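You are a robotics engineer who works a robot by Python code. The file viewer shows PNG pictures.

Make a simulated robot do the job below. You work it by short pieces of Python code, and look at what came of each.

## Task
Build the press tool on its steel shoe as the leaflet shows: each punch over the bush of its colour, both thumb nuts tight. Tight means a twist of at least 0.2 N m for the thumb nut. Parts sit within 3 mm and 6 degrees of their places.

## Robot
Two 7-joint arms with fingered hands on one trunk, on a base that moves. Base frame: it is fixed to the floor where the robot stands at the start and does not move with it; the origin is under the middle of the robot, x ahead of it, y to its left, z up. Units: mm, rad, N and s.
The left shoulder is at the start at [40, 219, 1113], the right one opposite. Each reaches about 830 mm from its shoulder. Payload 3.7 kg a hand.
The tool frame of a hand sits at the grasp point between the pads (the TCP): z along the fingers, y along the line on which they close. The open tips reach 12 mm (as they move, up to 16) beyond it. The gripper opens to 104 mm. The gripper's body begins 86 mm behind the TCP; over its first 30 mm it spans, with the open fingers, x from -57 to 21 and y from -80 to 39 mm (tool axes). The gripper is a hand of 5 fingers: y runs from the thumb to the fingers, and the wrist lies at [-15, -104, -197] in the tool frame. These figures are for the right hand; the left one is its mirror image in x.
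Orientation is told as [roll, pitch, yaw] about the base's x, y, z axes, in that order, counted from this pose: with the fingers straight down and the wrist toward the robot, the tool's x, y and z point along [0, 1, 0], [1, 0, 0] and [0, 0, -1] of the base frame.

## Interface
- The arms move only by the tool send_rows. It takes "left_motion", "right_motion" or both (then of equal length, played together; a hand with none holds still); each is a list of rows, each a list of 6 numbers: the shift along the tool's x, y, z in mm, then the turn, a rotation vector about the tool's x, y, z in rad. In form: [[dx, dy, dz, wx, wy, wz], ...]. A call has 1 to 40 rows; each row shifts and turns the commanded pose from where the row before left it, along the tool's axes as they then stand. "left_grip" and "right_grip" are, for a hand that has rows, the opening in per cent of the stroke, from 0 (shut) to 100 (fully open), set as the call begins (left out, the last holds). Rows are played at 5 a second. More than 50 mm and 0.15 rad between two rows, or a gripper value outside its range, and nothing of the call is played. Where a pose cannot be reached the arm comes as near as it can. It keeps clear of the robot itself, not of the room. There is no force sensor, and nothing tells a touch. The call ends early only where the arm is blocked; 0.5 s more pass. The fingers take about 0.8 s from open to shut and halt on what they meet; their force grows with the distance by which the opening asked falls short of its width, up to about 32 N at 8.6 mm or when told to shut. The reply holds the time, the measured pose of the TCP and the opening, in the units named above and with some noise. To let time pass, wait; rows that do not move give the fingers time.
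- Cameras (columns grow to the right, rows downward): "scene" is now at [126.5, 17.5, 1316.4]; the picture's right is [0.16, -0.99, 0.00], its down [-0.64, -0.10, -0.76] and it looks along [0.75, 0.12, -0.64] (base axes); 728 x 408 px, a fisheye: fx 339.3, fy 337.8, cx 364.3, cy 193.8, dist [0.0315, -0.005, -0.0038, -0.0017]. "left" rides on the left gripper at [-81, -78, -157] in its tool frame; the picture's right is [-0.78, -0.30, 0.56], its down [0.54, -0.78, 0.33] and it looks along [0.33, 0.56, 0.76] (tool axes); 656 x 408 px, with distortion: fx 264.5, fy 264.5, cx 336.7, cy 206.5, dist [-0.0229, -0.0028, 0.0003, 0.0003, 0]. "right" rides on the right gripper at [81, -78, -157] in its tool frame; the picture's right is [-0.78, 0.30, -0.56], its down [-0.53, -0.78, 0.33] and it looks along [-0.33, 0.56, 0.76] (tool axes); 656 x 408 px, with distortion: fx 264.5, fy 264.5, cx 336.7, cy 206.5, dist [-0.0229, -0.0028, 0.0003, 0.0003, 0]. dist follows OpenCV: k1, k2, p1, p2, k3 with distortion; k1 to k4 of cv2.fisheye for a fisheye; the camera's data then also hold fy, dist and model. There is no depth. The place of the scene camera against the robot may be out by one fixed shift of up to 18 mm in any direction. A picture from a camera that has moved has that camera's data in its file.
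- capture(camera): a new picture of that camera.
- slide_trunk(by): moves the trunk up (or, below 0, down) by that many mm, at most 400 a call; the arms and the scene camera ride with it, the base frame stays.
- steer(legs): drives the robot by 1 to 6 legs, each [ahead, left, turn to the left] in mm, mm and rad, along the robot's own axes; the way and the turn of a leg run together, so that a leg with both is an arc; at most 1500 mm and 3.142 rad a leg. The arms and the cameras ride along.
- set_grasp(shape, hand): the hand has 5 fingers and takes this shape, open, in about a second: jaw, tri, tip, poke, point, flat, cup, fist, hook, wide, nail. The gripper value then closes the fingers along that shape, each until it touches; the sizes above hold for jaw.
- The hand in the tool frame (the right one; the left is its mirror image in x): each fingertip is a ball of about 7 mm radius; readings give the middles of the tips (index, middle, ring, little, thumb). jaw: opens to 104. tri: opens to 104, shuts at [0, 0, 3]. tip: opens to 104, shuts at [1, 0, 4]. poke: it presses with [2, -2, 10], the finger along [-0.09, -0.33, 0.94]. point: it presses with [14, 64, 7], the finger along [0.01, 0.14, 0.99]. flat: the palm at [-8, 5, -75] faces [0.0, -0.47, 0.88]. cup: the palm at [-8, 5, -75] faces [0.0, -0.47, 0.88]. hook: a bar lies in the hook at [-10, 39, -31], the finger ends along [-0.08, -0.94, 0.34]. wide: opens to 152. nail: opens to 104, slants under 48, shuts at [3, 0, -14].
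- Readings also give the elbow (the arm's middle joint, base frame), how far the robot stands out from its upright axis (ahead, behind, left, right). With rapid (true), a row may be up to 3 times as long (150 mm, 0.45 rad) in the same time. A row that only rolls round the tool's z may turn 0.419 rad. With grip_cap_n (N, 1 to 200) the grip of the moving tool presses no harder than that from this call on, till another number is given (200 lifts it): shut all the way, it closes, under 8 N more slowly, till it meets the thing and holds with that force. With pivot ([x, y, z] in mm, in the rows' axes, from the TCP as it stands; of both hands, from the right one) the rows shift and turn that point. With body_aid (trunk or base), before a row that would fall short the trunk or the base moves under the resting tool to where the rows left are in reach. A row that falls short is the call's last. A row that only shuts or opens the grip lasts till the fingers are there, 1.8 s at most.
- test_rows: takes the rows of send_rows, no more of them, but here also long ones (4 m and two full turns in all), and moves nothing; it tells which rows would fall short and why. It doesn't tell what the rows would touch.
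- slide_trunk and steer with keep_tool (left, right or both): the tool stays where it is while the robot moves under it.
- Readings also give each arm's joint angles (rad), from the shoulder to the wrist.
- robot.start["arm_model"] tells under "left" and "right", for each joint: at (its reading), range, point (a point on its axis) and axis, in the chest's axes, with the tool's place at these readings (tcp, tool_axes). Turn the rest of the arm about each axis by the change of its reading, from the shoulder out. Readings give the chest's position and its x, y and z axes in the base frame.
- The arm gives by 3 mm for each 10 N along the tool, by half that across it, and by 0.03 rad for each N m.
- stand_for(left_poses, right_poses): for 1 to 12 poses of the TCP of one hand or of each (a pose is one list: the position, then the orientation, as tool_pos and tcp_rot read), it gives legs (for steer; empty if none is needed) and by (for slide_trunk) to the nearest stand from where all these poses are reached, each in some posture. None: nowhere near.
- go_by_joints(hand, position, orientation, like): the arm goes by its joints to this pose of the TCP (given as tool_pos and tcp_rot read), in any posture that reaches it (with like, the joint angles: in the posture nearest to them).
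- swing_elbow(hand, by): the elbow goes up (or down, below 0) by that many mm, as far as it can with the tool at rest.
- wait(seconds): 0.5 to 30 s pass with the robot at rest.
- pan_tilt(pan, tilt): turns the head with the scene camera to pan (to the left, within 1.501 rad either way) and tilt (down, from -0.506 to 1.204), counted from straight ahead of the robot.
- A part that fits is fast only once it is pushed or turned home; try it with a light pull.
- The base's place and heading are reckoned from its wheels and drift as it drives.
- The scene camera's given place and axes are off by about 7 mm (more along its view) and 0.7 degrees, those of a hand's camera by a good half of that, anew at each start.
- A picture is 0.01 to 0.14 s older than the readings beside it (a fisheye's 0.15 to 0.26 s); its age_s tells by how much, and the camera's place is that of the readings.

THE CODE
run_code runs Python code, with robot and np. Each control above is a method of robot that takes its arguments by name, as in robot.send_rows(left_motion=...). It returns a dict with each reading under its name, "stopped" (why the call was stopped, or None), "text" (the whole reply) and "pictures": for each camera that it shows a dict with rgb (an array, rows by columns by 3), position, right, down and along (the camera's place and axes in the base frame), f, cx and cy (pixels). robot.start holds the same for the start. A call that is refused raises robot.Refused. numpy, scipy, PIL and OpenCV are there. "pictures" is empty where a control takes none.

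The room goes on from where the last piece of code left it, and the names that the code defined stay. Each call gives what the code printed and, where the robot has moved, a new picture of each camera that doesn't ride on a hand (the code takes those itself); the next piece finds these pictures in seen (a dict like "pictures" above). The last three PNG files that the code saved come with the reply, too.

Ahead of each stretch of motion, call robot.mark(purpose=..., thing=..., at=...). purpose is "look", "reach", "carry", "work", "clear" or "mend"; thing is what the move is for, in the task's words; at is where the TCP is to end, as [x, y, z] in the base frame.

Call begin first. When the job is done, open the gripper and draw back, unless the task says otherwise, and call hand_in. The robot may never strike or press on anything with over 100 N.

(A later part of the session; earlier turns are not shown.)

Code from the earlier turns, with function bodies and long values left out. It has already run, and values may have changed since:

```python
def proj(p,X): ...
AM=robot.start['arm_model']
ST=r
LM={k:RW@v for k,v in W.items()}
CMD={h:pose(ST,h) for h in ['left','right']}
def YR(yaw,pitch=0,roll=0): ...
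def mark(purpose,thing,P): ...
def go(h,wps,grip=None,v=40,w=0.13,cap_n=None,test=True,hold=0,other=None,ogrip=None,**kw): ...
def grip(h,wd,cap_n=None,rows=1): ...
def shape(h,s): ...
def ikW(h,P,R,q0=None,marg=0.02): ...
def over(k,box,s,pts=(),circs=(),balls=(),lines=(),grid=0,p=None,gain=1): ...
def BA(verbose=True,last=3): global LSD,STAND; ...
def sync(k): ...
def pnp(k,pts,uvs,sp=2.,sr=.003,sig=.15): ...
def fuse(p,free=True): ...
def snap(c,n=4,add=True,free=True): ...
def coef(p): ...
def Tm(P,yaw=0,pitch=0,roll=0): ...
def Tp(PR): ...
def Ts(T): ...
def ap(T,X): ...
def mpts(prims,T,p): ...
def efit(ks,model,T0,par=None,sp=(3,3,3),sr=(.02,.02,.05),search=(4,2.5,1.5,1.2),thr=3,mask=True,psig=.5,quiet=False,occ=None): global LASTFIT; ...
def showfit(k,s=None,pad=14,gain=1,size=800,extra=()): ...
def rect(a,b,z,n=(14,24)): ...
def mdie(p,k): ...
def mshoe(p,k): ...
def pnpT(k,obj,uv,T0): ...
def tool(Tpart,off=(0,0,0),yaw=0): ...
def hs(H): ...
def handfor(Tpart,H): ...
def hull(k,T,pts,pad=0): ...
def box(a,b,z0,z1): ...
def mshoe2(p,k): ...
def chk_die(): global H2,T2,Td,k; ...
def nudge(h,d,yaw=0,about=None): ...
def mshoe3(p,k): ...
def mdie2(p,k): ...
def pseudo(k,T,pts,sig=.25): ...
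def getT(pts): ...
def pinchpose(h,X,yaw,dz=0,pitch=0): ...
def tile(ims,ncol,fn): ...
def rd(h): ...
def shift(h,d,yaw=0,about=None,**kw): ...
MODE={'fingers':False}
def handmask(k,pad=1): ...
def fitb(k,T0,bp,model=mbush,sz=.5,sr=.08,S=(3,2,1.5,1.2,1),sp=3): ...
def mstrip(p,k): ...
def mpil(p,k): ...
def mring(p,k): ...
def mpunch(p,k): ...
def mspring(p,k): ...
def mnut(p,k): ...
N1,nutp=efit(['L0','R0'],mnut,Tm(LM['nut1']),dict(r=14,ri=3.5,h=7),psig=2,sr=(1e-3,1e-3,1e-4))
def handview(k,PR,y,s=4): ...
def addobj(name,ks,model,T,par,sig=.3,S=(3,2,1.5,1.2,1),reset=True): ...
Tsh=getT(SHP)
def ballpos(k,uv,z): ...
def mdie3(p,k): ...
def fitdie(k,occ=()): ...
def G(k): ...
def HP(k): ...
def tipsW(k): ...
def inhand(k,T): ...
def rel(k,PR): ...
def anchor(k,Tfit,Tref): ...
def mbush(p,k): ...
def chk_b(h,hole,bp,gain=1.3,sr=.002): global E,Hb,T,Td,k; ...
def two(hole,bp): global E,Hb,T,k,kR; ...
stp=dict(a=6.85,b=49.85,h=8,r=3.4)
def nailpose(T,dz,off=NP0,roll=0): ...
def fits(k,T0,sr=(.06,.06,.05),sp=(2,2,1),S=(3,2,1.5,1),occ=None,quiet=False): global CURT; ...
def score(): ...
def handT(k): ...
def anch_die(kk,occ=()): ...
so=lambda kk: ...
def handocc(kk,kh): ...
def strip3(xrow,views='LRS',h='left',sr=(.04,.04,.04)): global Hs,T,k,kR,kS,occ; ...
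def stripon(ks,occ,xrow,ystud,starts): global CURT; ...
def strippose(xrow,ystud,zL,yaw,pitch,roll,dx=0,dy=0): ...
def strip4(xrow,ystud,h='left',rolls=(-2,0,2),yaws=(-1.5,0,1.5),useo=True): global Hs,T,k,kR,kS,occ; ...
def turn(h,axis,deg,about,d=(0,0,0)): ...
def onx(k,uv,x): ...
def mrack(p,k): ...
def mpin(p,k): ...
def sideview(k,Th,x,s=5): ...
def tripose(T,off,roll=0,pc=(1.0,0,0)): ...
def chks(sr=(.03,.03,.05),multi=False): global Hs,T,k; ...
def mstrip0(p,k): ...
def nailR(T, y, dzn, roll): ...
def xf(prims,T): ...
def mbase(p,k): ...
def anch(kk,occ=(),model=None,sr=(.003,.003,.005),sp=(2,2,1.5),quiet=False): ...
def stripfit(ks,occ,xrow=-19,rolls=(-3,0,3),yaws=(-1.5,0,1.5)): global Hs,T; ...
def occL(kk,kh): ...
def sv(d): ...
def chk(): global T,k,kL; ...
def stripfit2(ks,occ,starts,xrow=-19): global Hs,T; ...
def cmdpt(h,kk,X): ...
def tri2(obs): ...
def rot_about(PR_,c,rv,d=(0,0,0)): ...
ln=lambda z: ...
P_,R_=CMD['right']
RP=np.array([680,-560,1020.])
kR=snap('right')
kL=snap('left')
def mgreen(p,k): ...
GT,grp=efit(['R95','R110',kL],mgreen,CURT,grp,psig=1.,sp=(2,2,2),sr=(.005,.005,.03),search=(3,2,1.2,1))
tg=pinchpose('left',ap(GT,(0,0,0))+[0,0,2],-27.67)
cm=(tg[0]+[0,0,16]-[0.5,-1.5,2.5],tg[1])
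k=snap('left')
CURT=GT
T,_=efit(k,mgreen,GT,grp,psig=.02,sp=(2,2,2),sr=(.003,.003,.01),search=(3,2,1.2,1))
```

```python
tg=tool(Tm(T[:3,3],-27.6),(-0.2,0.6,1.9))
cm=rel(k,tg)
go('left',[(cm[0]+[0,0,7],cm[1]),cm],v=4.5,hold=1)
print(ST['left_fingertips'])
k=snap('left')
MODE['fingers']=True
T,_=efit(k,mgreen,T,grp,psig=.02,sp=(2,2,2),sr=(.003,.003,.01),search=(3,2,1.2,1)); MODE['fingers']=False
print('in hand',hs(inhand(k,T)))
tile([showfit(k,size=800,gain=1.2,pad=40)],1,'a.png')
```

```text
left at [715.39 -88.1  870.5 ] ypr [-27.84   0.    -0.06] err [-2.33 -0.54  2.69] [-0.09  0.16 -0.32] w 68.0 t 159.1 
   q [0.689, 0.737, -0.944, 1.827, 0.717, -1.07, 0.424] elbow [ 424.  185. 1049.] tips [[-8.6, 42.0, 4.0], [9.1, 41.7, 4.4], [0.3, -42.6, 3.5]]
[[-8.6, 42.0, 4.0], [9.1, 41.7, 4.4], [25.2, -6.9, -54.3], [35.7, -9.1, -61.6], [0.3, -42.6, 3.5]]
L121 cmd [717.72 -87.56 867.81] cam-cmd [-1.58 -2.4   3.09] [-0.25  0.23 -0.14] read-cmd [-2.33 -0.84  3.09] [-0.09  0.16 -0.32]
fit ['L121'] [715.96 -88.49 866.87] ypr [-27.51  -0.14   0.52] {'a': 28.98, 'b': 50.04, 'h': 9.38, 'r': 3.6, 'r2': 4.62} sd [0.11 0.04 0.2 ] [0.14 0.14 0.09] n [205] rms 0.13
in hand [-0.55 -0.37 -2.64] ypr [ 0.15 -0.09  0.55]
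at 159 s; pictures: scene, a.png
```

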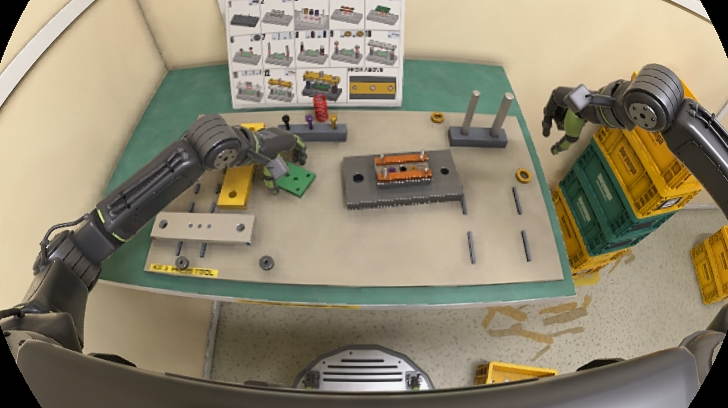

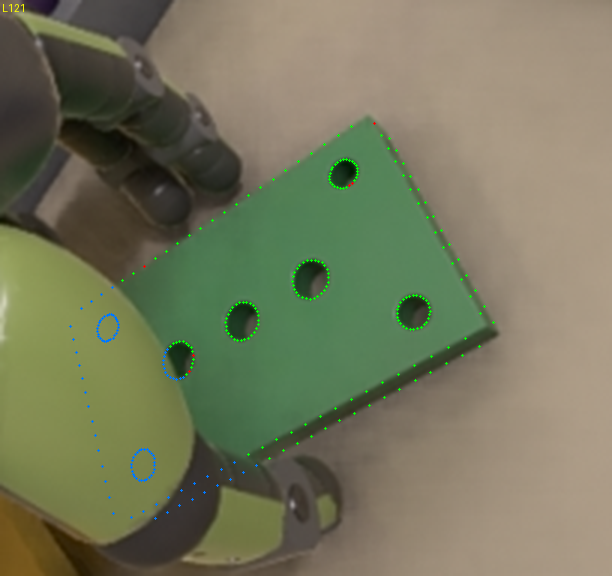

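```python
shift('left',(0,0,-1.6),v=1.6)
grip('left',0,cap_n=20,rows=3)
print(ST['left_fingertips'])
k=snap('left')
def fitg(k,T0,sr=(.03,.03,.03),sp=(2,2,2),S=(3,2,1.2,1),occ=None,quiet=False):
    global CURT
    CURT=T0; MODE['fingers']=True
    T,_=efit(k,mgreen,T0,grp,psig=.02,sp=sp,sr=sr,search=S,occ=occ,quiet=quiet); MODE['fingers']=False; return T
T=fitg(k,T); Hg=inhand(k,T); print('in hand',hs(Hg))
tile([showfit(k,size=800,gain=1.2,pad=40)],1,'a.png')
```

```text
left at [715.48 -88.14 870.1 ] ypr [-27.33  -0.29  -0.06] err [-2.24 -0.58  3.89] [-0.22 -0.09  0.2 ] w 67.5 t 159.8 
   q [0.686, 0.737, -0.942, 1.829, 0.707, -1.068, 0.433] elbow [ 423.  185. 1050.] tips [[-8.6, 42.0, 4.0], [7.7, 41.8, 4.3], [0.1, -42.0, 3.7]]
   wanted [ 0.   0.  -1.6] read [ 0.09 -0.04 -0.4 ]
left at [714.87 -87.25 869.8 ] ypr [-27.16  -0.06  -0.23] err [-2.84  0.31  3.59] [-0.27  0.19  0.37] w 51.5 t 161.1 
   q [0.688, 0.735, -0.942, 1.827, 0.712, -1.073, 0.435] elbow [ 423.  185. 1050.] tips [[-8.7, 32.6, 4.7], [9.3, 34.3, 3.5], [-0.4, -34.0, 3.1]]
[[-8.7, 32.6, 4.7], [9.3, 34.3, 3.5], [25.2, -7.5, -59.2], [34.7, -8.3, -65.5], [-0.4, -34.0, 3.1]]
L122 cmd [717.72 -87.56 866.21] cam-cmd [-1.9  -0.73  5.74] [-0.19  0.22  0.32] read-cmd [-2.84  0.01  3.99] [-0.27  0.19  0.37]
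fit ['L122'] [716.3  -88.66 866.38] ypr [-27.71  -0.24   0.53] {'a': 28.98, 'b': 50.04, 'h': 9.38, 'r': 3.59, 'r2': 4.63} sd [0.15 0.05 0.25] [0.23 0.3  0.11] n [174] rms 0.13
in hand [ 0.34 -0.85 -2.46] ypr [-0.37 -0.17  0.6 ]
at 161 s; pictures: scene, a.png
```

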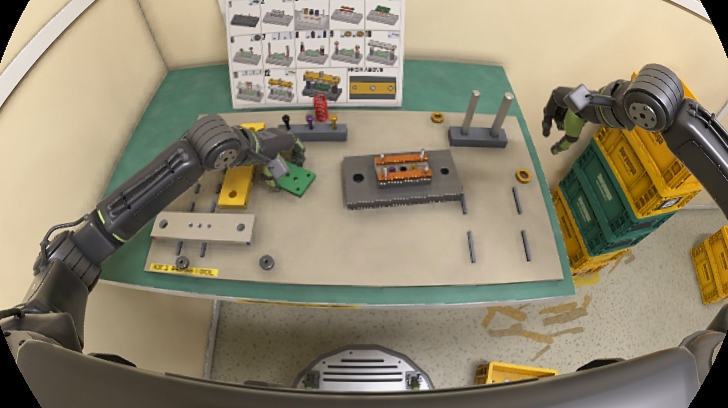

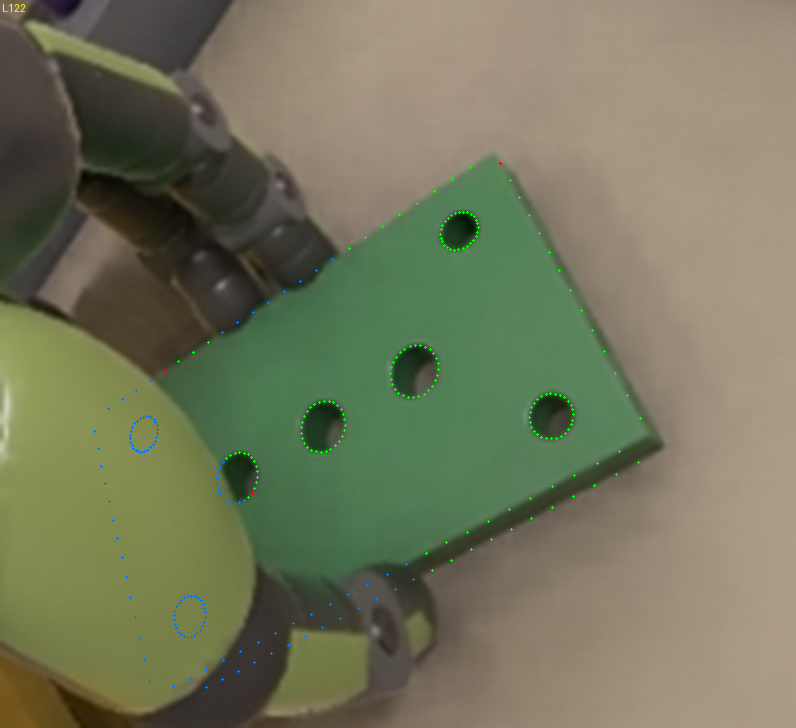

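```python
mark('carry','green plate',ap(Tsh,(0,0,38)))
shift('left',(0,0,14),v=4,hold=1)
print(ST['left_fingertips'])
k=snap('left')
T=fitg(k,HP(k)@Hg,sr=(.06,.06,.03)); Hg=inhand(k,T); print('in hand',hs(Hg))
tile([showfit(k,size=800,gain=1.2,pad=40)],1,'a.png')
```

```text
left at [714.83 -88.42 882.7 ] ypr [-27.16  -0.06  -0.11] err [-2.89 -0.86  2.49] [-0.17  0.14  0.37] w 48.6 t 162.6 
   q [0.705, 0.742, -0.934, 1.852, 0.726, -1.103, 0.44] elbow [ 427.  186. 1055.] tips [[-8.7, 32.6, 4.7], [8.0, 33.8, 4.1], [-0.4, -34.0, 3.1]]
   wanted [ 0  0 14] read [-0.04 -1.17 12.9 ]
[[-8.7, 32.6, 4.7], [8.0, 33.8, 4.1], [25.4, -5.5, -64.7], [37.1, -6.1, -70.4], [-0.4, -34.0, 3.1]]
L123 cmd [717.72 -87.56 880.21] cam-cmd [-2.56 -0.62  1.93] [-0.12  0.25  0.33] read-cmd [-2.89 -1.16  2.89] [-0.17  0.14  0.37]
fit ['L123'] [716.3  -88.8  878.69] ypr [-28.68   0.5    0.73] {'a': 28.98, 'b': 50.04, 'h': 9.38, 'r': 3.59, 'r2': 4.62} sd [0.16 0.05 0.27] [0.22 0.3  0.11] n [174] rms 0.11
in hand [ 0.42 -0.61 -2.87] ypr [-1.34  0.55  0.75]
at 163 s; pictures: scene, a.png
```

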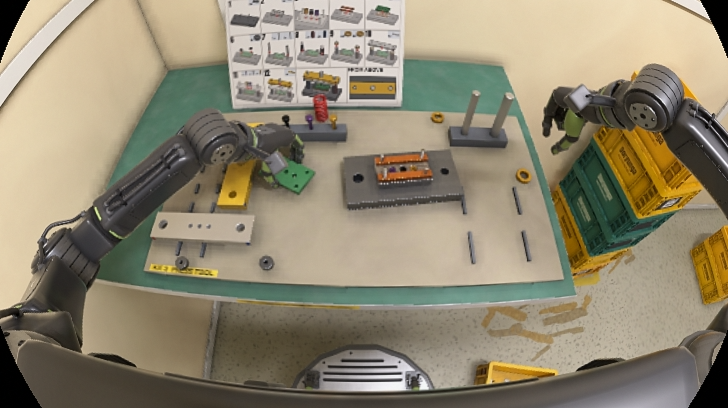

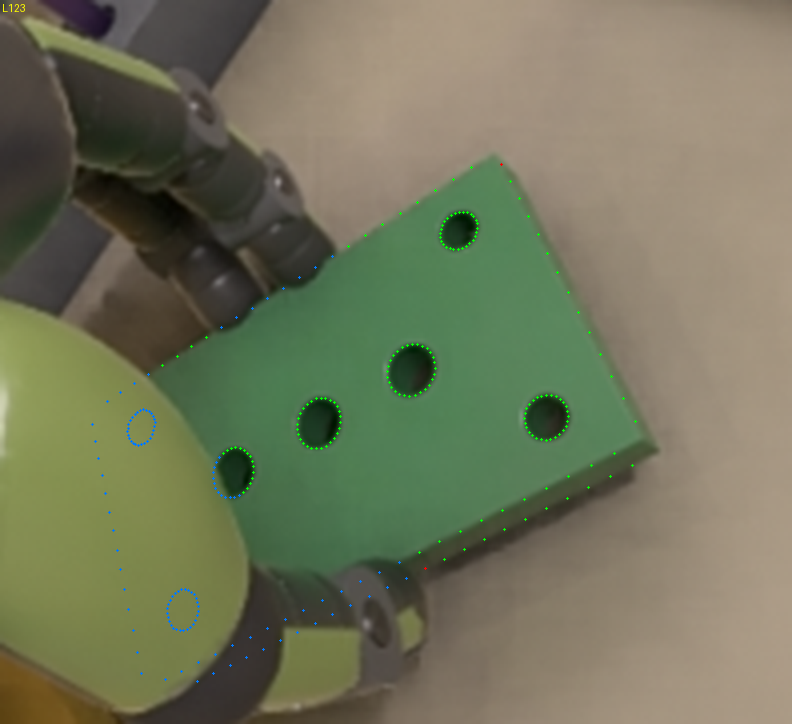

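```python
Hg0=Hg.copy()
Hn=Hg.copy()
Pg,Rg=handfor(Tsh@Tm((0,0,64.5),0.3),Hn)
Pg,Rg=rel(k,(Pg,Rg)); Pg=Pg+[-1.0,1.8,1.5]
P_,R_=CMD['left']
go('left',[(P_+[0,-15,45],R_),(np.array([709,-190,Pg[2]+7]),YR(-12)),(Pg+[0,15,3],Rg),(Pg,Rg)],v=22,w=.1)
print(ST['left_fingertips'])
k=snap('left'); kR=snap('right')
T=fitg(k,HP(k)@Hg,sr=(.06,.06,.03),S=(4,2.5,1.2,1)); Hg=inhand(k,T); print('in hand',hs(Hg))
tile([showfit(k,size=800,gain=1.2,pad=80),over(kR,(0,0,260,230),3,gain=1.2)],2,'a.png')
```

```text
left at [ 701.74 -312.75  952.8 ] ypr [ 7.16 -0.52 -0.8 ] err [-2.15 -1.67  2.18] [-0.12  0.11 -0.02] w 48.4 t 165.7 
   q [0.934, -0.017, -1.136, 1.627, 0.225, -1.817, 1.274] elbow [ 518.  -37. 1048.] tips [[-8.7, 32.6, 4.7], [8.0, 33.8, 4.1], [-1.3, -33.1, 3.0]]
[[-8.7, 32.6, 4.7], [8.0, 33.8, 4.1], [25.4, -5.5, -64.7], [37.1, -6.1, -70.4], [-1.3, -33.1, 3.0]]
L124 cmd [ 703.89 -311.08  950.62] cam-cmd [-1.83 -4.2   2.37] [-0.13  0.02  0.09] read-cmd [-2.15 -1.97  2.58] [-0.12  0.11 -0.02]
R125 cmd [ 680. -560. 1020.] cam-cmd [-1.25  0.73  0.96] [-0.08  0.17  0.07] read-cmd [-1.59  0.39  0.6 ] [-0.12  0.05  0.1 ]
fit ['L124'] [ 703.2  -313.77  948.71] ypr [ 6.7  -0.46  0.1 ] {'a': 28.98, 'b': 50.04, 'h': 9.38, 'r': 3.6, 'r2': 4.63} sd [0.13 0.1  0.26] [0.25 0.28 0.12] n [186] rms 0.15
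in hand [ 0.24 -1.05 -3.3 ] ypr [-0.49  0.14  0.86]
at 166 s; pictures: scene, a.png
```

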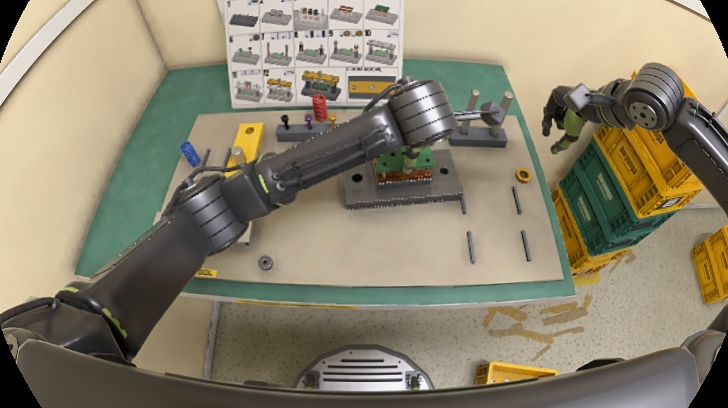

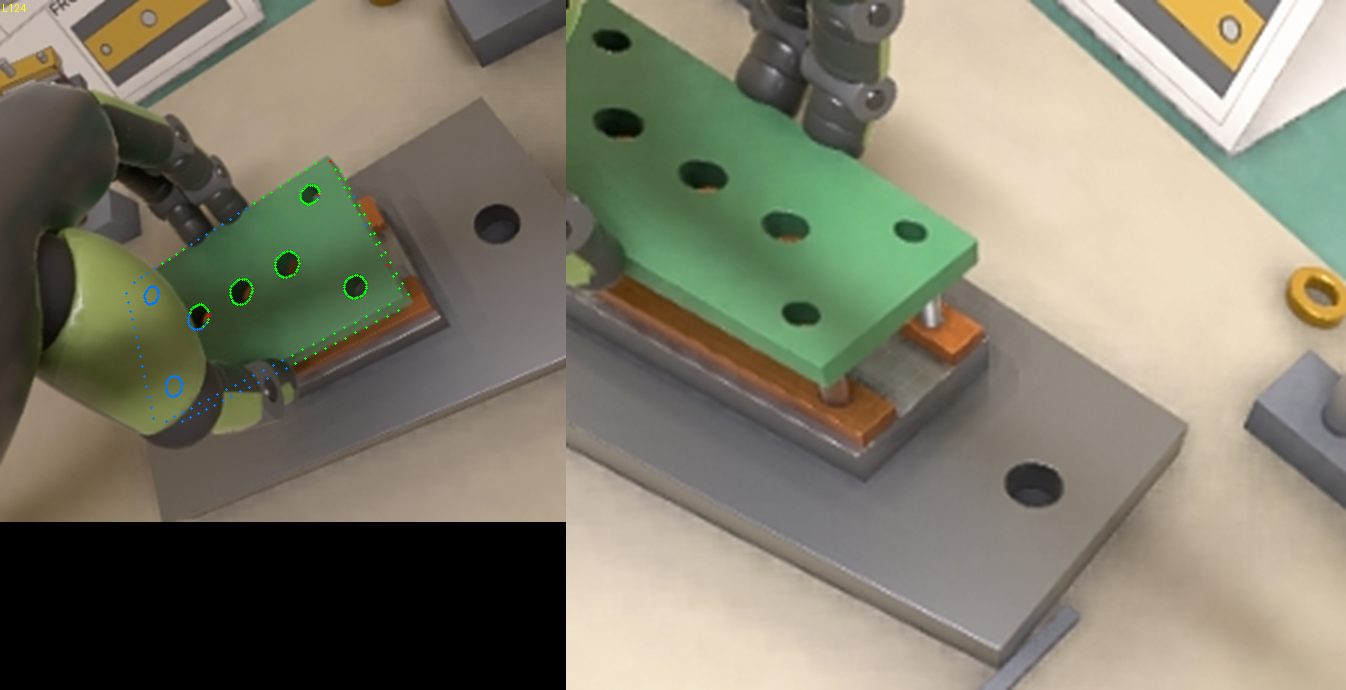

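```python
iS=np.linalg.inv(Tsh)
fR=lambda u,v:(u/3-.5,v/3-.5); fL=lambda u,v:(440+(u-780)/4-.5,v/4-.5)
for nm,a,b in (('far stud',(358,276),(1069,175)),('near dowel',(264,373),(1269,208)),('far dowel',(93,122),(913,492))):
    X,e=tri2([('R118',fR(*a)),('L119',fL(*b))]); print(nm,ap(iS,X),round(e,2))
X,e=tri2([('R110',(200+431/3.82-.5,160+372/3.82-.5)),('L119',fL(1100,497)),('R105',tuple(proj(G('R105'),ap(Tsh,(-19,38,49.5)))[0]))]); print('near stud',ap(iS,X),e)
po=lambda kk:hull(kk,T,box(31,52,2,-11),2)
anch(k,[po(k)]); T=HP(k)@Hg
anch(kR,[po(kR),[(50,0),(115,0),(112,55),(55,45)],[(0,60),(22,60),(25,100),(0,105)]])
T=fitg([k,kR],HP(k)@Hg,occ={kR:[[(50,0),(115,0),(112,52),(85,53),(55,36)],[(0,60),(22,60),(25,100),(0,105)]]},S=(2.5,1.5,1))
Tr=iS@T; print(Ts(Tr),'L',ap(Tr,(-19,38,-9.4)),'R',ap(Tr,(19,-38,-9.4)))
print(Ts(iS@HP(k)@Hg))
tile([showfit(kk,size=700,gain=1.2,pad=10) for kk in (k,kR)],2,'a.png')
```

```text
far stud [ 18.51 -37.97  48.17] 0.22
near dowel [-18.9  -38.33  39.12] 0.12
far dowel [18.93 37.74 39.33] 0.03
near stud [-19.04  38.06  49.47] 0.13211515219156386
fit ['L124'] [ 706.1  -314.78  882.94] ypr [ 5.66 -0.08  0.16] {} sd [0.11 0.06 0.32] [0.13 0.13 0.07] n [120] rms 0.19
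fit ['R125'] [ 705.89 -313.95  883.24] ypr [5.54 0.01 0.1 ] {} sd [0.2  0.17 0.48] [0.16 0.15 0.1 ] n [128] rms 0.23
fit ['L124', 'R125'] [ 702.12 -312.59  948.64] ypr [ 6.71 -0.58 -0.26] {'a': 28.99, 'b': 50.04, 'h': 9.38, 'r': 3.61, 'r2': 4.63} sd [0.06 0.08 0.13] [0.09 0.16 0.05] n [175, 230] rms 0.17
[-2.52  1.59 65.19] ypr [ 0.98 -0.58 -0.26] L [-22.08  39.21  55.43] R [ 17.22 -36.12  56.16]
[-2.7   1.47 65.77] ypr [ 1.04 -0.37 -0.05]
at 166 s; pictures: a.png
```

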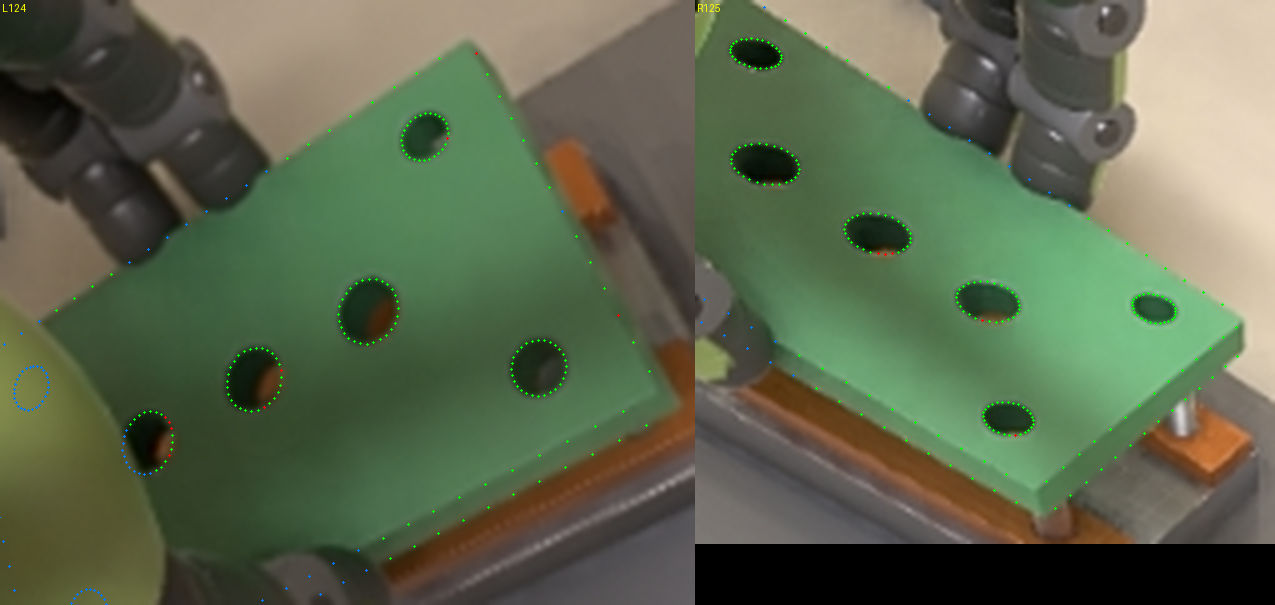

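```python
OGR=[[(50,0),(115,0),(112,56),(85,57),(55,40)],[(0,60),(24,60),(27,105),(0,110)]]
def gchk():
    global k,kR,T,Hg
    k=snap('left'); kR=snap('right'); T=HP(k)@Hg
    anch(k,[po(k)],quiet=True); T=HP(k)@Hg; anch(kR,[po(kR)]+OGR,quiet=True)
    T=fitg([k,kR],HP(k)@Hg,occ={kR:OGR},S=(2.5,1.5,1),quiet=True); Hg=inhand(k,T); print('in hand',hs(Hg))
    Tr=iS@T; print(Ts(Tr),'L',ap(Tr,(-19,38,-9.4))-[-19,38,0],'R',ap(Tr,(19,-38,-9.4))-[19,-38,0])
    tile([showfit(kk,size=700,gain=1.2,pad=25) for kk in (k,kR)],2,'a.png')
shift('left',sv((1.7,-1.2,-3.8)),yaw=-0.85,v=1.5,hold=1)
gchk()
```

```text
left at [ 703.9  -312.22  948.2 ] ypr [ 6.65 -0.4  -0.74] err [-1.8  -0.12  1.38] [-0.07  0.23  0.32] w 48.4 t 166.6 
   q [0.932, -0.012, -1.138, 1.62, 0.225, -1.799, 1.264] elbow [ 518.  -39. 1048.] tips [[-8.7, 32.6, 4.7], [8.0, 33.8, 4.1], [-1.3, -33.1, 3.0]]
   wanted [ 1.81 -1.02 -3.8 ] read [ 2.16  0.53 -4.6 ]
L126 cmd [ 705.7  -312.1   946.82] cam-cmd [-2.08 -1.31  1.51] [-0.09  0.19  0.4 ] read-cmd [-1.8  -0.42  1.78] [-0.07  0.23  0.32]
R127 cmd [ 680. -560. 1020.] cam-cmd [-1.21  0.35  0.82] [-0.06  0.17  0.06] read-cmd [-1.52  0.03  0.4 ] [-0.12  0.05  0.1 ]
in hand [ 0.27 -0.99 -3.59] ypr [-0.53  0.02  0.65]
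[-0.61  1.68 61.6 ] ypr [ 0.48 -0.42 -0.23] L [-0.85  1.48 51.91] R [-0.23  1.8  52.49]
at 167 s; pictures: scene, a.png
```

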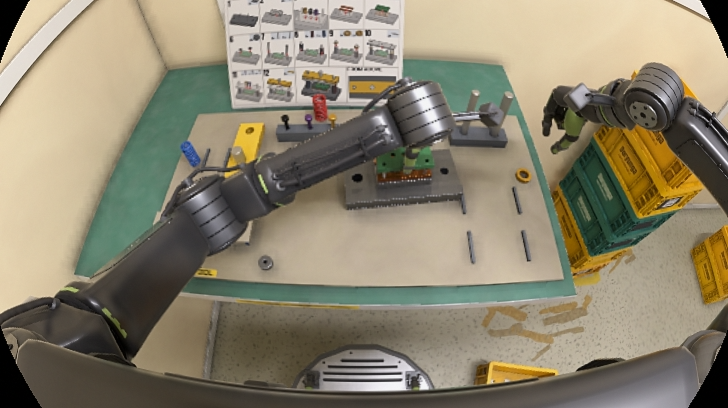

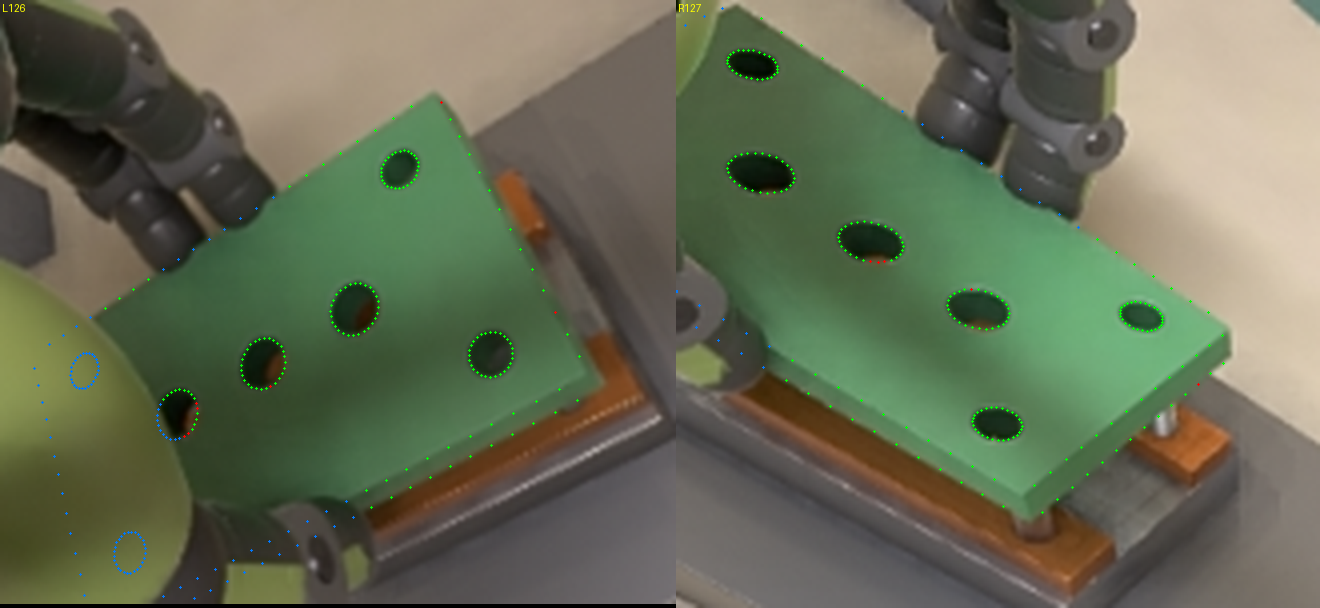

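```python
shift('left',sv((0.4,-1.3,-1.0)),yaw=-0.2,v=1.0,hold=0)
gchk()
```

```text
left at [ 703.97 -313.11  947.2 ] ypr [ 6.25 -0.34 -0.63] err [-2.26  0.24  1.38] [0.04 0.3  0.12] w 48.8 t 167.3 
   q [0.932, -0.014, -1.138, 1.616, 0.23, -1.792, 1.257] elbow [ 518.  -39. 1048.] tips [[-8.7, 32.6, 4.7], [8.0, 33.8, 4.1], [-1.3, -33.1, 3.0]]
   wanted [ 0.53 -1.25 -1.  ] read [ 0.07 -0.89 -1.  ]
L128 cmd [ 706.23 -313.35  945.82] cam-cmd [-2.3   1.07  3.24] [-0.03  0.33  0.14] read-cmd [-2.26 -0.06  1.78] [0.04 0.3  0.12]
R129 cmd [ 680. -560. 1020.] cam-cmd [-1.15  0.2   0.84] [-0.06  0.16  0.06] read-cmd [-1.42 -0.    0.4 ] [-0.12  0.05  0.1 ]
in hand [ 0.37 -0.91 -3.75] ypr [-0.42 -0.09  0.71]
[-0.2   1.07 60.76] ypr [ 0.05 -0.49 -0.13] L [-0.15  1.04 51.11] R [-0.09  1.07 51.61]
at 167 s; pictures: scene, a.png
```

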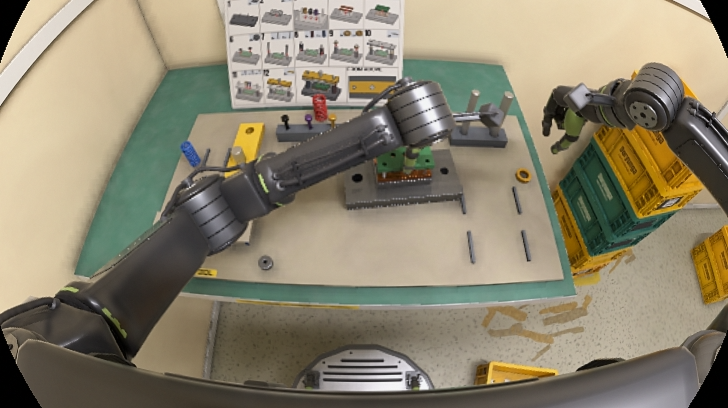

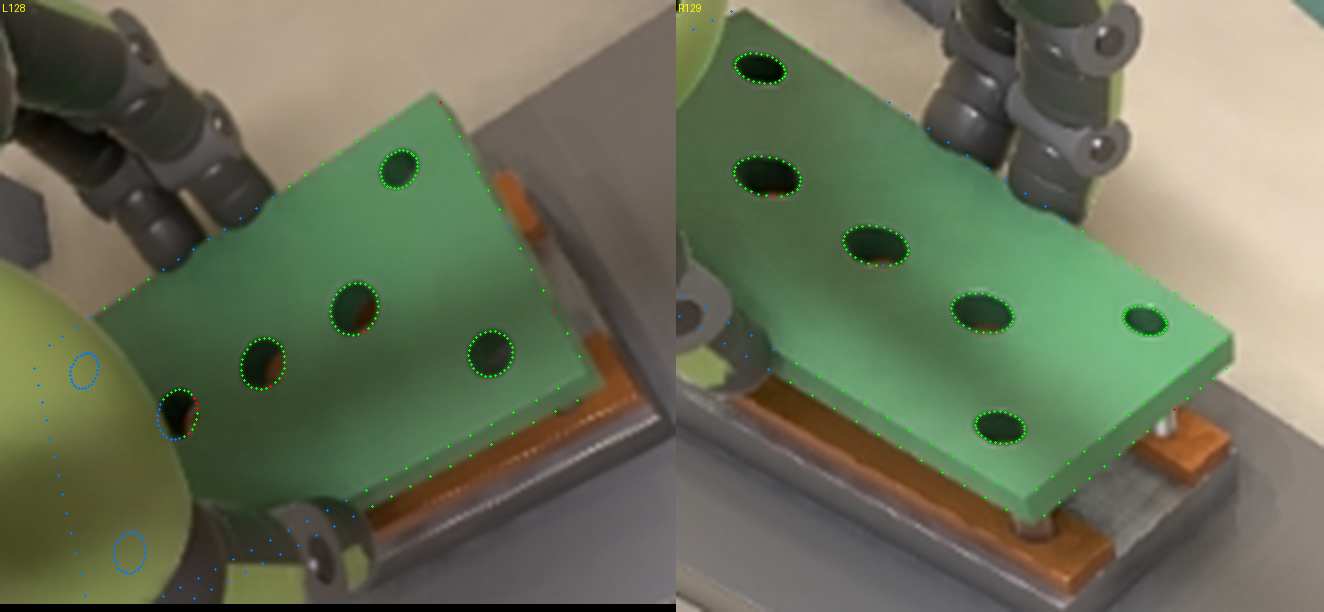

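```python
P_,R_=CMD['left']
go('left',[(P_+sv((0.1,-0.8,-1.0)),R_),(P_+sv((0.1,-0.8,-7)),R_)],v=1.8,test=False)
gchk()
```

```text
left at [ 704.35 -314.02  941.1 ] ypr [ 6.19 -0.46 -0.69] err [-2.05  0.12  2.28] [-0.01  0.18  0.06] w 48.5 t 168.8 
   q [0.922, -0.012, -1.145, 1.602, 0.22, -1.773, 1.26] elbow [ 516.  -38. 1045.] tips [[-7.9, 33.3, 4.3], [8.7, 33.7, 3.7], [0.6, -33.3, 2.2]]
L130 cmd [ 706.41 -314.14  938.82] cam-cmd [-1.01 -0.59  1.72] [0.   0.31 0.1 ] read-cmd [-2.05 -0.18  2.68] [-0.01  0.18  0.06]
R131 cmd [ 680. -560. 1020.] cam-cmd [-1.13  0.3   0.82] [-0.06  0.17  0.06] read-cmd [-1.42 -0.    0.4 ] [-0.12  0.05  0.1 ]
in hand [ 0.28 -0.14 -3.48] ypr [-0.55  0.27  0.05]
[ 0.54  0.82 53.45] ypr [-0.08 -0.2  -0.75] L [ 0.63  0.72 43.49] R [ 0.52  0.67 44.61]
at 169 s; pictures: scene, a.png
```

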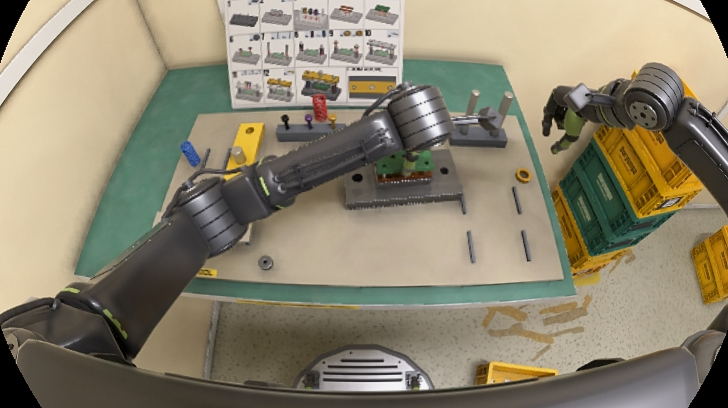

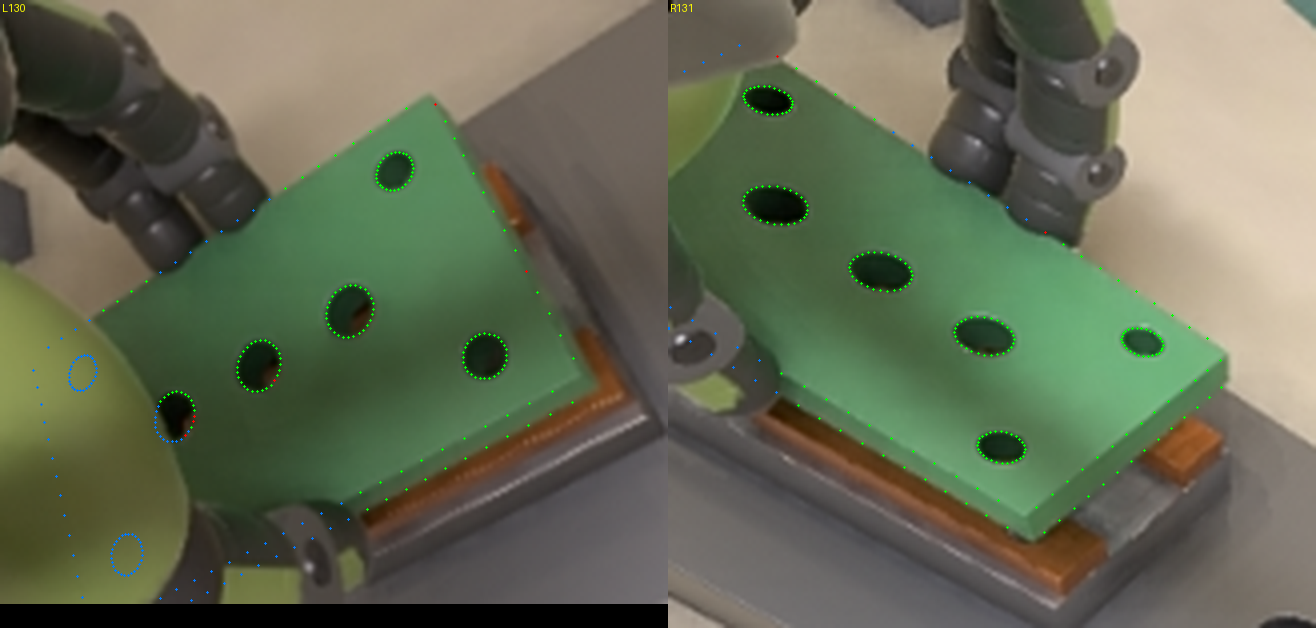

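```python
P_,R_=CMD['left']
go('left',[(P_+sv((-0.4,-0.7,-2.0)),R_),(P_+sv((-0.4,-0.7,-9)),R_)],v=2,test=False)
gchk()
```

```text
left at [ 704.28 -314.75  932.  ] ypr [ 6.25 -0.4  -0.69] err [-1.8   0.13  2.18] [-0.02  0.24  0.12] w 48.5 t 170.3 
   q [0.909, -0.014, -1.154, 1.59, 0.209, -1.756, 1.264] elbow [ 514.  -38. 1040.] tips [[-7.9, 33.3, 4.3], [8.7, 33.7, 3.7], [0.6, -33.3, 2.2]]
L132 cmd [ 706.08 -314.88  929.82] cam-cmd [-0.39 -0.73  3.51] [-0.    0.31  0.11] read-cmd [-1.8  -0.17  2.58] [-0.02  0.24  0.12]
R133 cmd [ 680. -560. 1020.] cam-cmd [-1.16  0.42  0.94] [-0.06  0.16  0.06] read-cmd [-1.48  0.13  0.5 ] [-0.12  0.05  0.1 ]
in hand [ 0.42  0.07 -3.73] ypr [-0.71 -0.02  0.43]
[ 0.18 -0.23 45.3 ] ypr [-0.24 -0.47 -0.34] L [ 0.42 -0.2  35.52] R [ 0.1  -0.36 36.28]
at 170 s; pictures: scene, a.png
```

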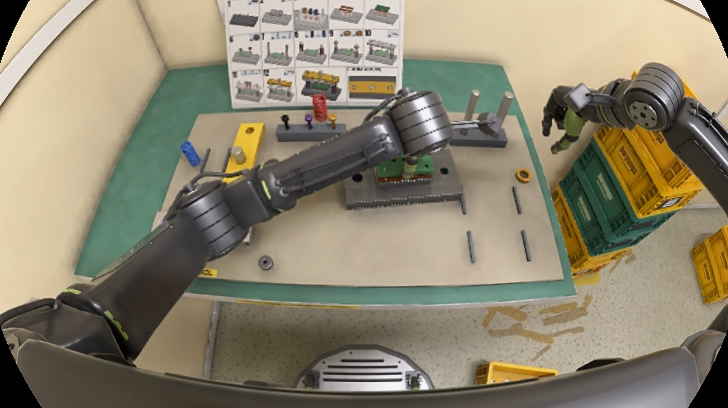

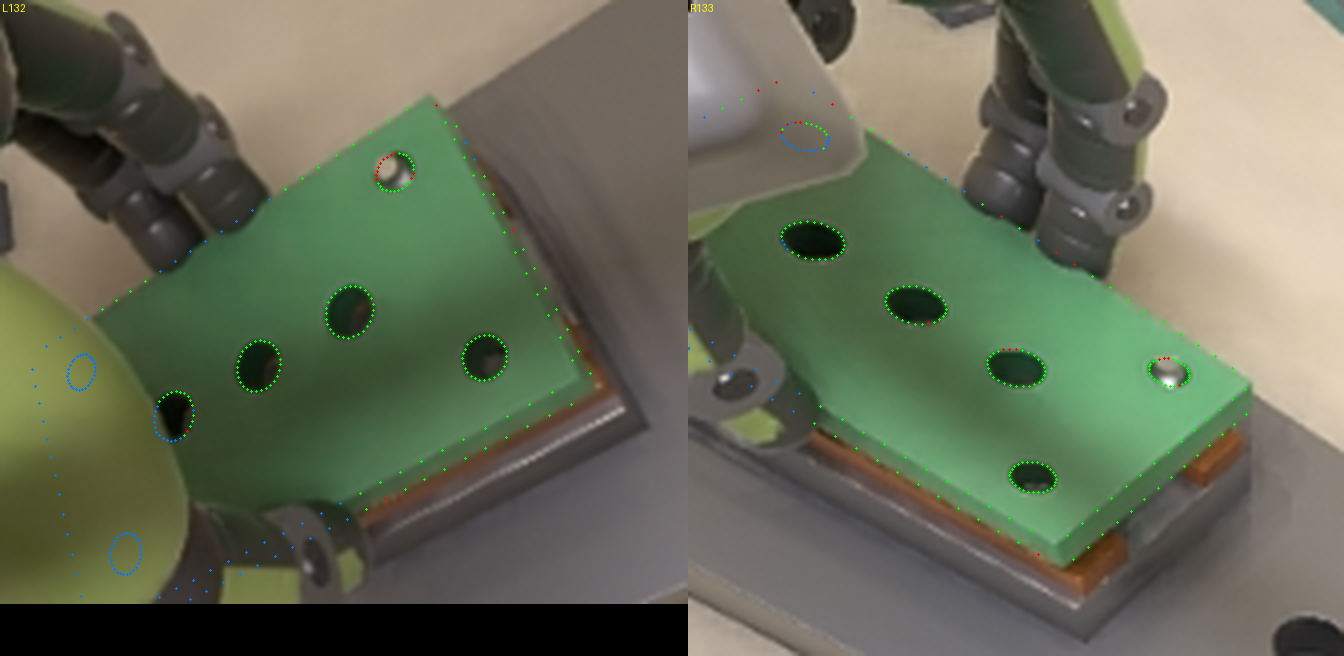

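```python
shift('left',sv((0,0,-10.6)),v=2.6)
gchk()
```

```text
left at [ 704.81 -315.29  922.  ] ypr [ 6.25 -0.46 -0.74] err [-1.27 -0.41  2.78] [-0.07  0.18  0.12] w 48.5 t 171.8 
   q [0.894, -0.01, -1.162, 1.578, 0.195, -1.733, 1.269] elbow [ 508.  -37. 1037.] tips [[-7.0, 32.9, 3.9], [8.7, 33.7, 3.7], [1.6, -33.7, 3.0]]
   wanted [  0.    0.  -10.6] read [  0.54  -0.54 -10.  ]
L134 cmd [ 706.08 -314.88  919.22] cam-cmd [-1.91 -1.38  3.92] [-0.13  0.22  0.07] read-cmd [-1.27 -0.71  3.18] [-0.07  0.18  0.12]
R135 cmd [ 680. -560. 1020.] cam-cmd [-1.4   0.3   0.96] [-0.06  0.15  0.06] read-cmd [-1.65 -0.02  0.6 ] [-0.12  0.05  0.1 ]
in hand [ 0.4   0.1  -3.27] ypr [-0.85  0.25  1.23]
[ 0.16 -0.31 35.54] ypr [-0.34 -0.38  0.35] L [ 0.45 -0.14 26.25] R [ 0.   -0.36 26.04]
at 172 s; pictures: scene, a.png
```

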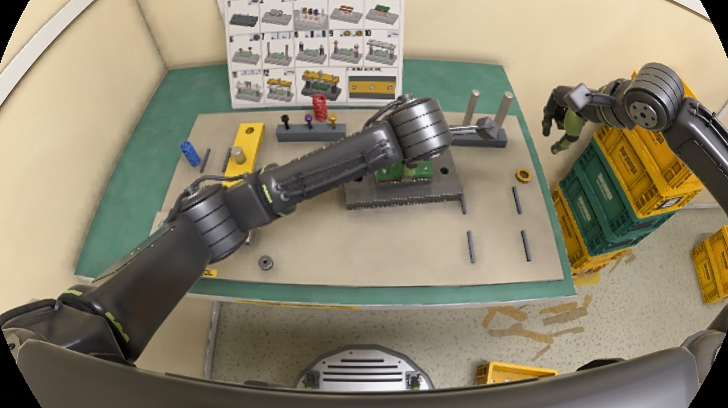

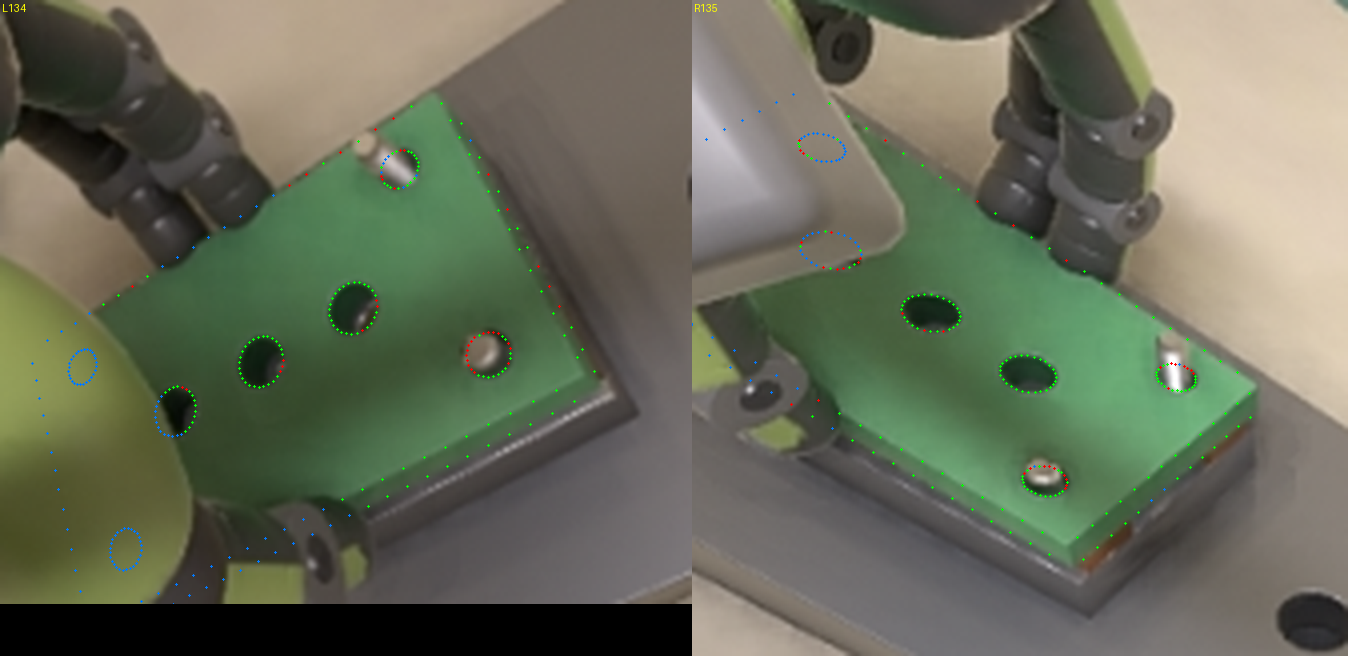

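```python
print(nutp)
SN=ap(Tsh,(-19,38,52)); SF=ap(Tsh,(19,-38,52))
def yawrange(h,P,y0,step=10,q0=None,pitch=0):
    out={}
    for sgn in (1,-1):
        q=q0; y=y0
        for i in range(20):
            res=ikW(h,np.array(P,float),YR(y,pitch),q,marg=0.04)
            q=res[0]; e=res[1]
            if np.max(np.abs(e))>0.5: break
            out[y]=np.round(q,2); y+=sgn*step
    return out
print(ikW('left',SN,YR(0)))
for h in ('left','right'):
    print(h,[ (j['range']) for j in robot.start['arm_model'][h]['joints']] if 'joints' in robot.start['arm_model'][h] else robot.start['arm_model'][h].keys())
print([kk+':'+str(ST[kk]) for kk in ST if 'allow' in kk])
```

```text
{'r': np.float64(12.467820907175884), 'ri': np.float64(3.492621980466863), 'h': np.float64(9.03883394193718)}
(array([ 0.87,  0.13, -1.14,  1.79,  0.27, -1.76,  1.18]), np.float64(0.03288239447434492))
left dict_keys(['at', 'range', 'point', 'axis', 'slides', 'tcp', 'tool_axes'])
right dict_keys(['at', 'range', 'point', 'axis', 'slides', 'tcp', 'tool_axes'])
["left joints allow a turn about the tool's z of:[2.618, -1.222]"]
at 172 s; pictures: none, as the robot has not moved
```

```python
print(np.round(AM['left']['range'],2).tolist()); print(np.round(AM['right']['range'],2).tolist())
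N1=np.array([527.4,-72.3,874.]); N2=np.array([518.6,93,874.6])
for h,nm,P,y0 in (('left','near stud',SN,-20),('left','far stud',SF,-20),('right','near stud',SN,20),('right','far stud',SF,20),('left','nut1',N1,-60),('left','nut2',N2,-70),('right','nut1',N1,60)):
    o=yawrange(h,P,y0); ks_=sorted(o)
    print(h,nm,(ks_[0],ks_[-1]) if ks_ else None)
    for y in ks_[::3]: print('    ',y,o[y])
```

```text
[[-1.15, 2.97], [-0.4, 2.57], [-2.57, 2.57], [0.03, 2.51], [-2.86, 2.86], [-2.01, 2.01], [-3.0, 3.0]]
[[-1.15, 2.97], [-0.4, 2.57], [-2.57, 2.57], [0.03, 2.51], [-2.86, 2.86], [-2.01, 2.01], [-3.0, 3.0]]
left near stud (-190, 100)
     -190 [ 1.4  -0.32 -1.63  0.39  1.86 -1.97 -2.56]
     -160 [ 1.27 -0.09 -1.26  0.72  1.72 -1.83 -1.95]
     -130 [ 1.18  0.12 -1.18  1.08  1.71 -1.55 -1.39]
     -100 [ 1.09  0.29 -1.16  1.4   1.52 -1.26 -0.8 ]
     -70 [ 1.02  0.37 -1.16  1.66  1.13 -1.14 -0.1 ]
     -40 [ 0.94  0.33 -1.14  1.81  0.67 -1.32  0.56]
     -10 [ 0.89  0.19 -1.14  1.82  0.35 -1.65  1.05]
     20 [ 0.86  0.01 -1.13  1.69  0.15 -1.97  1.43]
     50 [ 1.33 -0.06 -1.62  1.44  0.88 -1.96  2.3 ]
     80 [ 1.45 -0.21 -1.75  1.12  1.27 -1.97  2.71]
left far stud (-120, 50)
     -120 [ 1.25 -0.18 -1.1   0.58  1.61 -1.48 -1.44]
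     -90 [ 1.13  0.04 -1.13  1.09  1.39 -1.2  -0.71]
     -60 [ 1.06  0.11 -1.15  1.37  0.96 -1.13  0.05]
     -30 [ 1.    0.05 -1.16  1.48  0.54 -1.33  0.69]
     0 [ 0.98 -0.1  -1.16  1.41  0.27 -1.63  1.16]
     30 [ 0.99 -0.29 -1.12  1.16  0.11 -1.87  1.54]
right near stud (-90, 210)
     -90 [ 1.49  0.02 -1.79  1.32  1.38 -1.97  2.87]
     -60 [ 1.4   0.14 -1.69  1.6   1.01 -1.96  2.48]
     -30 [ 1.08  0.28 -1.35  1.83  0.49 -1.97  1.8 ]
     0 [ 1.07  0.45 -1.34  1.97  0.51 -1.62  1.36]
     30 [ 1.11  0.6  -1.36  1.97  0.73 -1.21  0.85]
     60 [ 1.19  0.66 -1.41  1.83  1.19 -0.94  0.13]
     90 [ 1.23  0.59 -1.4   1.6   1.68 -1.03 -0.69]
     120 [ 1.26  0.43 -1.38  1.32  1.9  -1.36 -1.3 ]
     150 [ 1.31  0.24 -1.42  1.05  1.93 -1.68 -1.8 ]
     180 [ 1.36  0.07 -1.5   0.87  1.85 -1.92 -2.27]
     210 [ 1.46 -0.03 -1.74  0.87  1.84 -1.97 -2.73]
right far stud (-110, 200)
     -110 [ 1.49  0.11 -1.78  1.1   1.44 -1.97  2.9 ]
     -80 [ 1.42  0.23 -1.67  1.4   1.09 -1.97  2.54]
     -50 [ 1.18  0.37 -1.38  1.67  0.63 -1.96  1.99]
     -20 [ 1.06  0.52 -1.27  1.85  0.5  -1.7   1.49]
     10 [ 1.08  0.68 -1.28  1.9   0.66 -1.3   1.03]
     40 [ 1.14  0.77 -1.32  1.8   1.05 -0.98  0.36]
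     70 [ 1.19  0.73 -1.33  1.59  1.57 -0.97 -0.49]
     100 [ 1.22  0.59 -1.29  1.3   1.85 -1.28 -1.17]
     130 [ 1.28  0.39 -1.32  0.99  1.91 -1.62 -1.7 ]
     160 [ 1.35  0.19 -1.41  0.71  1.84 -1.89 -2.22]
     190 [ 1.46  0.05 -1.76  0.62  1.91 -1.96 -2.72]
left nut1 (-250, -30)
     -250 [ 1.26  0.48 -1.79  1.99  1.4  -1.96 -2.75]
     -220 [ 1.18  0.54 -1.63  1.86  1.58 -1.93 -2.43]
     -190 [ 1.13  0.64 -1.53  1.8   1.72 -1.78 -2.11]
     -160 [ 1.07  0.78 -1.44  1.83  1.8  -1.57 -1.79]
     -130 [ 0.99  0.95 -1.38  1.93  1.81 -1.28 -1.44]
     -100 [ 0.91  1.11 -1.36  2.08  1.66 -0.94 -0.98]
     -70 [ 0.78  1.21 -1.33  2.26  1.18 -0.72 -0.23]
     -40 [ 0.56  1.19 -1.2   2.41  0.52 -0.89  0.66]
left nut2 (-240, 20)
     -240 [ 1.6   0.93 -2.2   2.1   1.37 -1.68 -2.96]
     -210 [ 1.    1.03 -1.41  1.93  1.44 -1.96 -2.72]
     -180 [ 0.89  1.08 -1.23  1.81  1.63 -1.88 -2.4 ]
     -150 [ 0.82  1.18 -1.16  1.76  1.82 -1.66 -2.1 ]
     -120 [ 0.74  1.33 -1.13  1.8   1.96 -1.35 -1.81]
     -90 [ 0.65  1.5  -1.16  1.92  2.06 -0.94 -1.5 ]
     -60 [ 0.57  1.64 -1.22  2.08  1.94 -0.49 -1.02]
     -30 [ 0.61  1.7  -1.37  2.26  0.73 -0.32  0.53]
     0 [ 0.77  1.63 -1.58  2.41  0.17 -0.78  1.45]
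right nut1 (-20, 180)
     -20 [ 1.05 -0.35 -1.76  1.54  0.57 -1.97  2.18]
     10 [ 0.78 -0.16 -1.55  1.75  0.14 -1.81  1.45]
     40 [ 0.89  0.   -1.57  1.86  0.34 -1.44  1.08]
     70 [ 1.03  0.1  -1.6   1.82  0.69 -1.06  0.57]
     100 [ 1.18  0.08 -1.68  1.65  1.28 -0.83 -0.18]
     130 [ 1.2  -0.03 -1.64  1.39  1.74 -1.04 -0.99]
     160 [ 1.2  -0.21 -1.63  1.08  1.89 -1.39 -1.57]
at 172 s; pictures: none, as the robot has not moved
```

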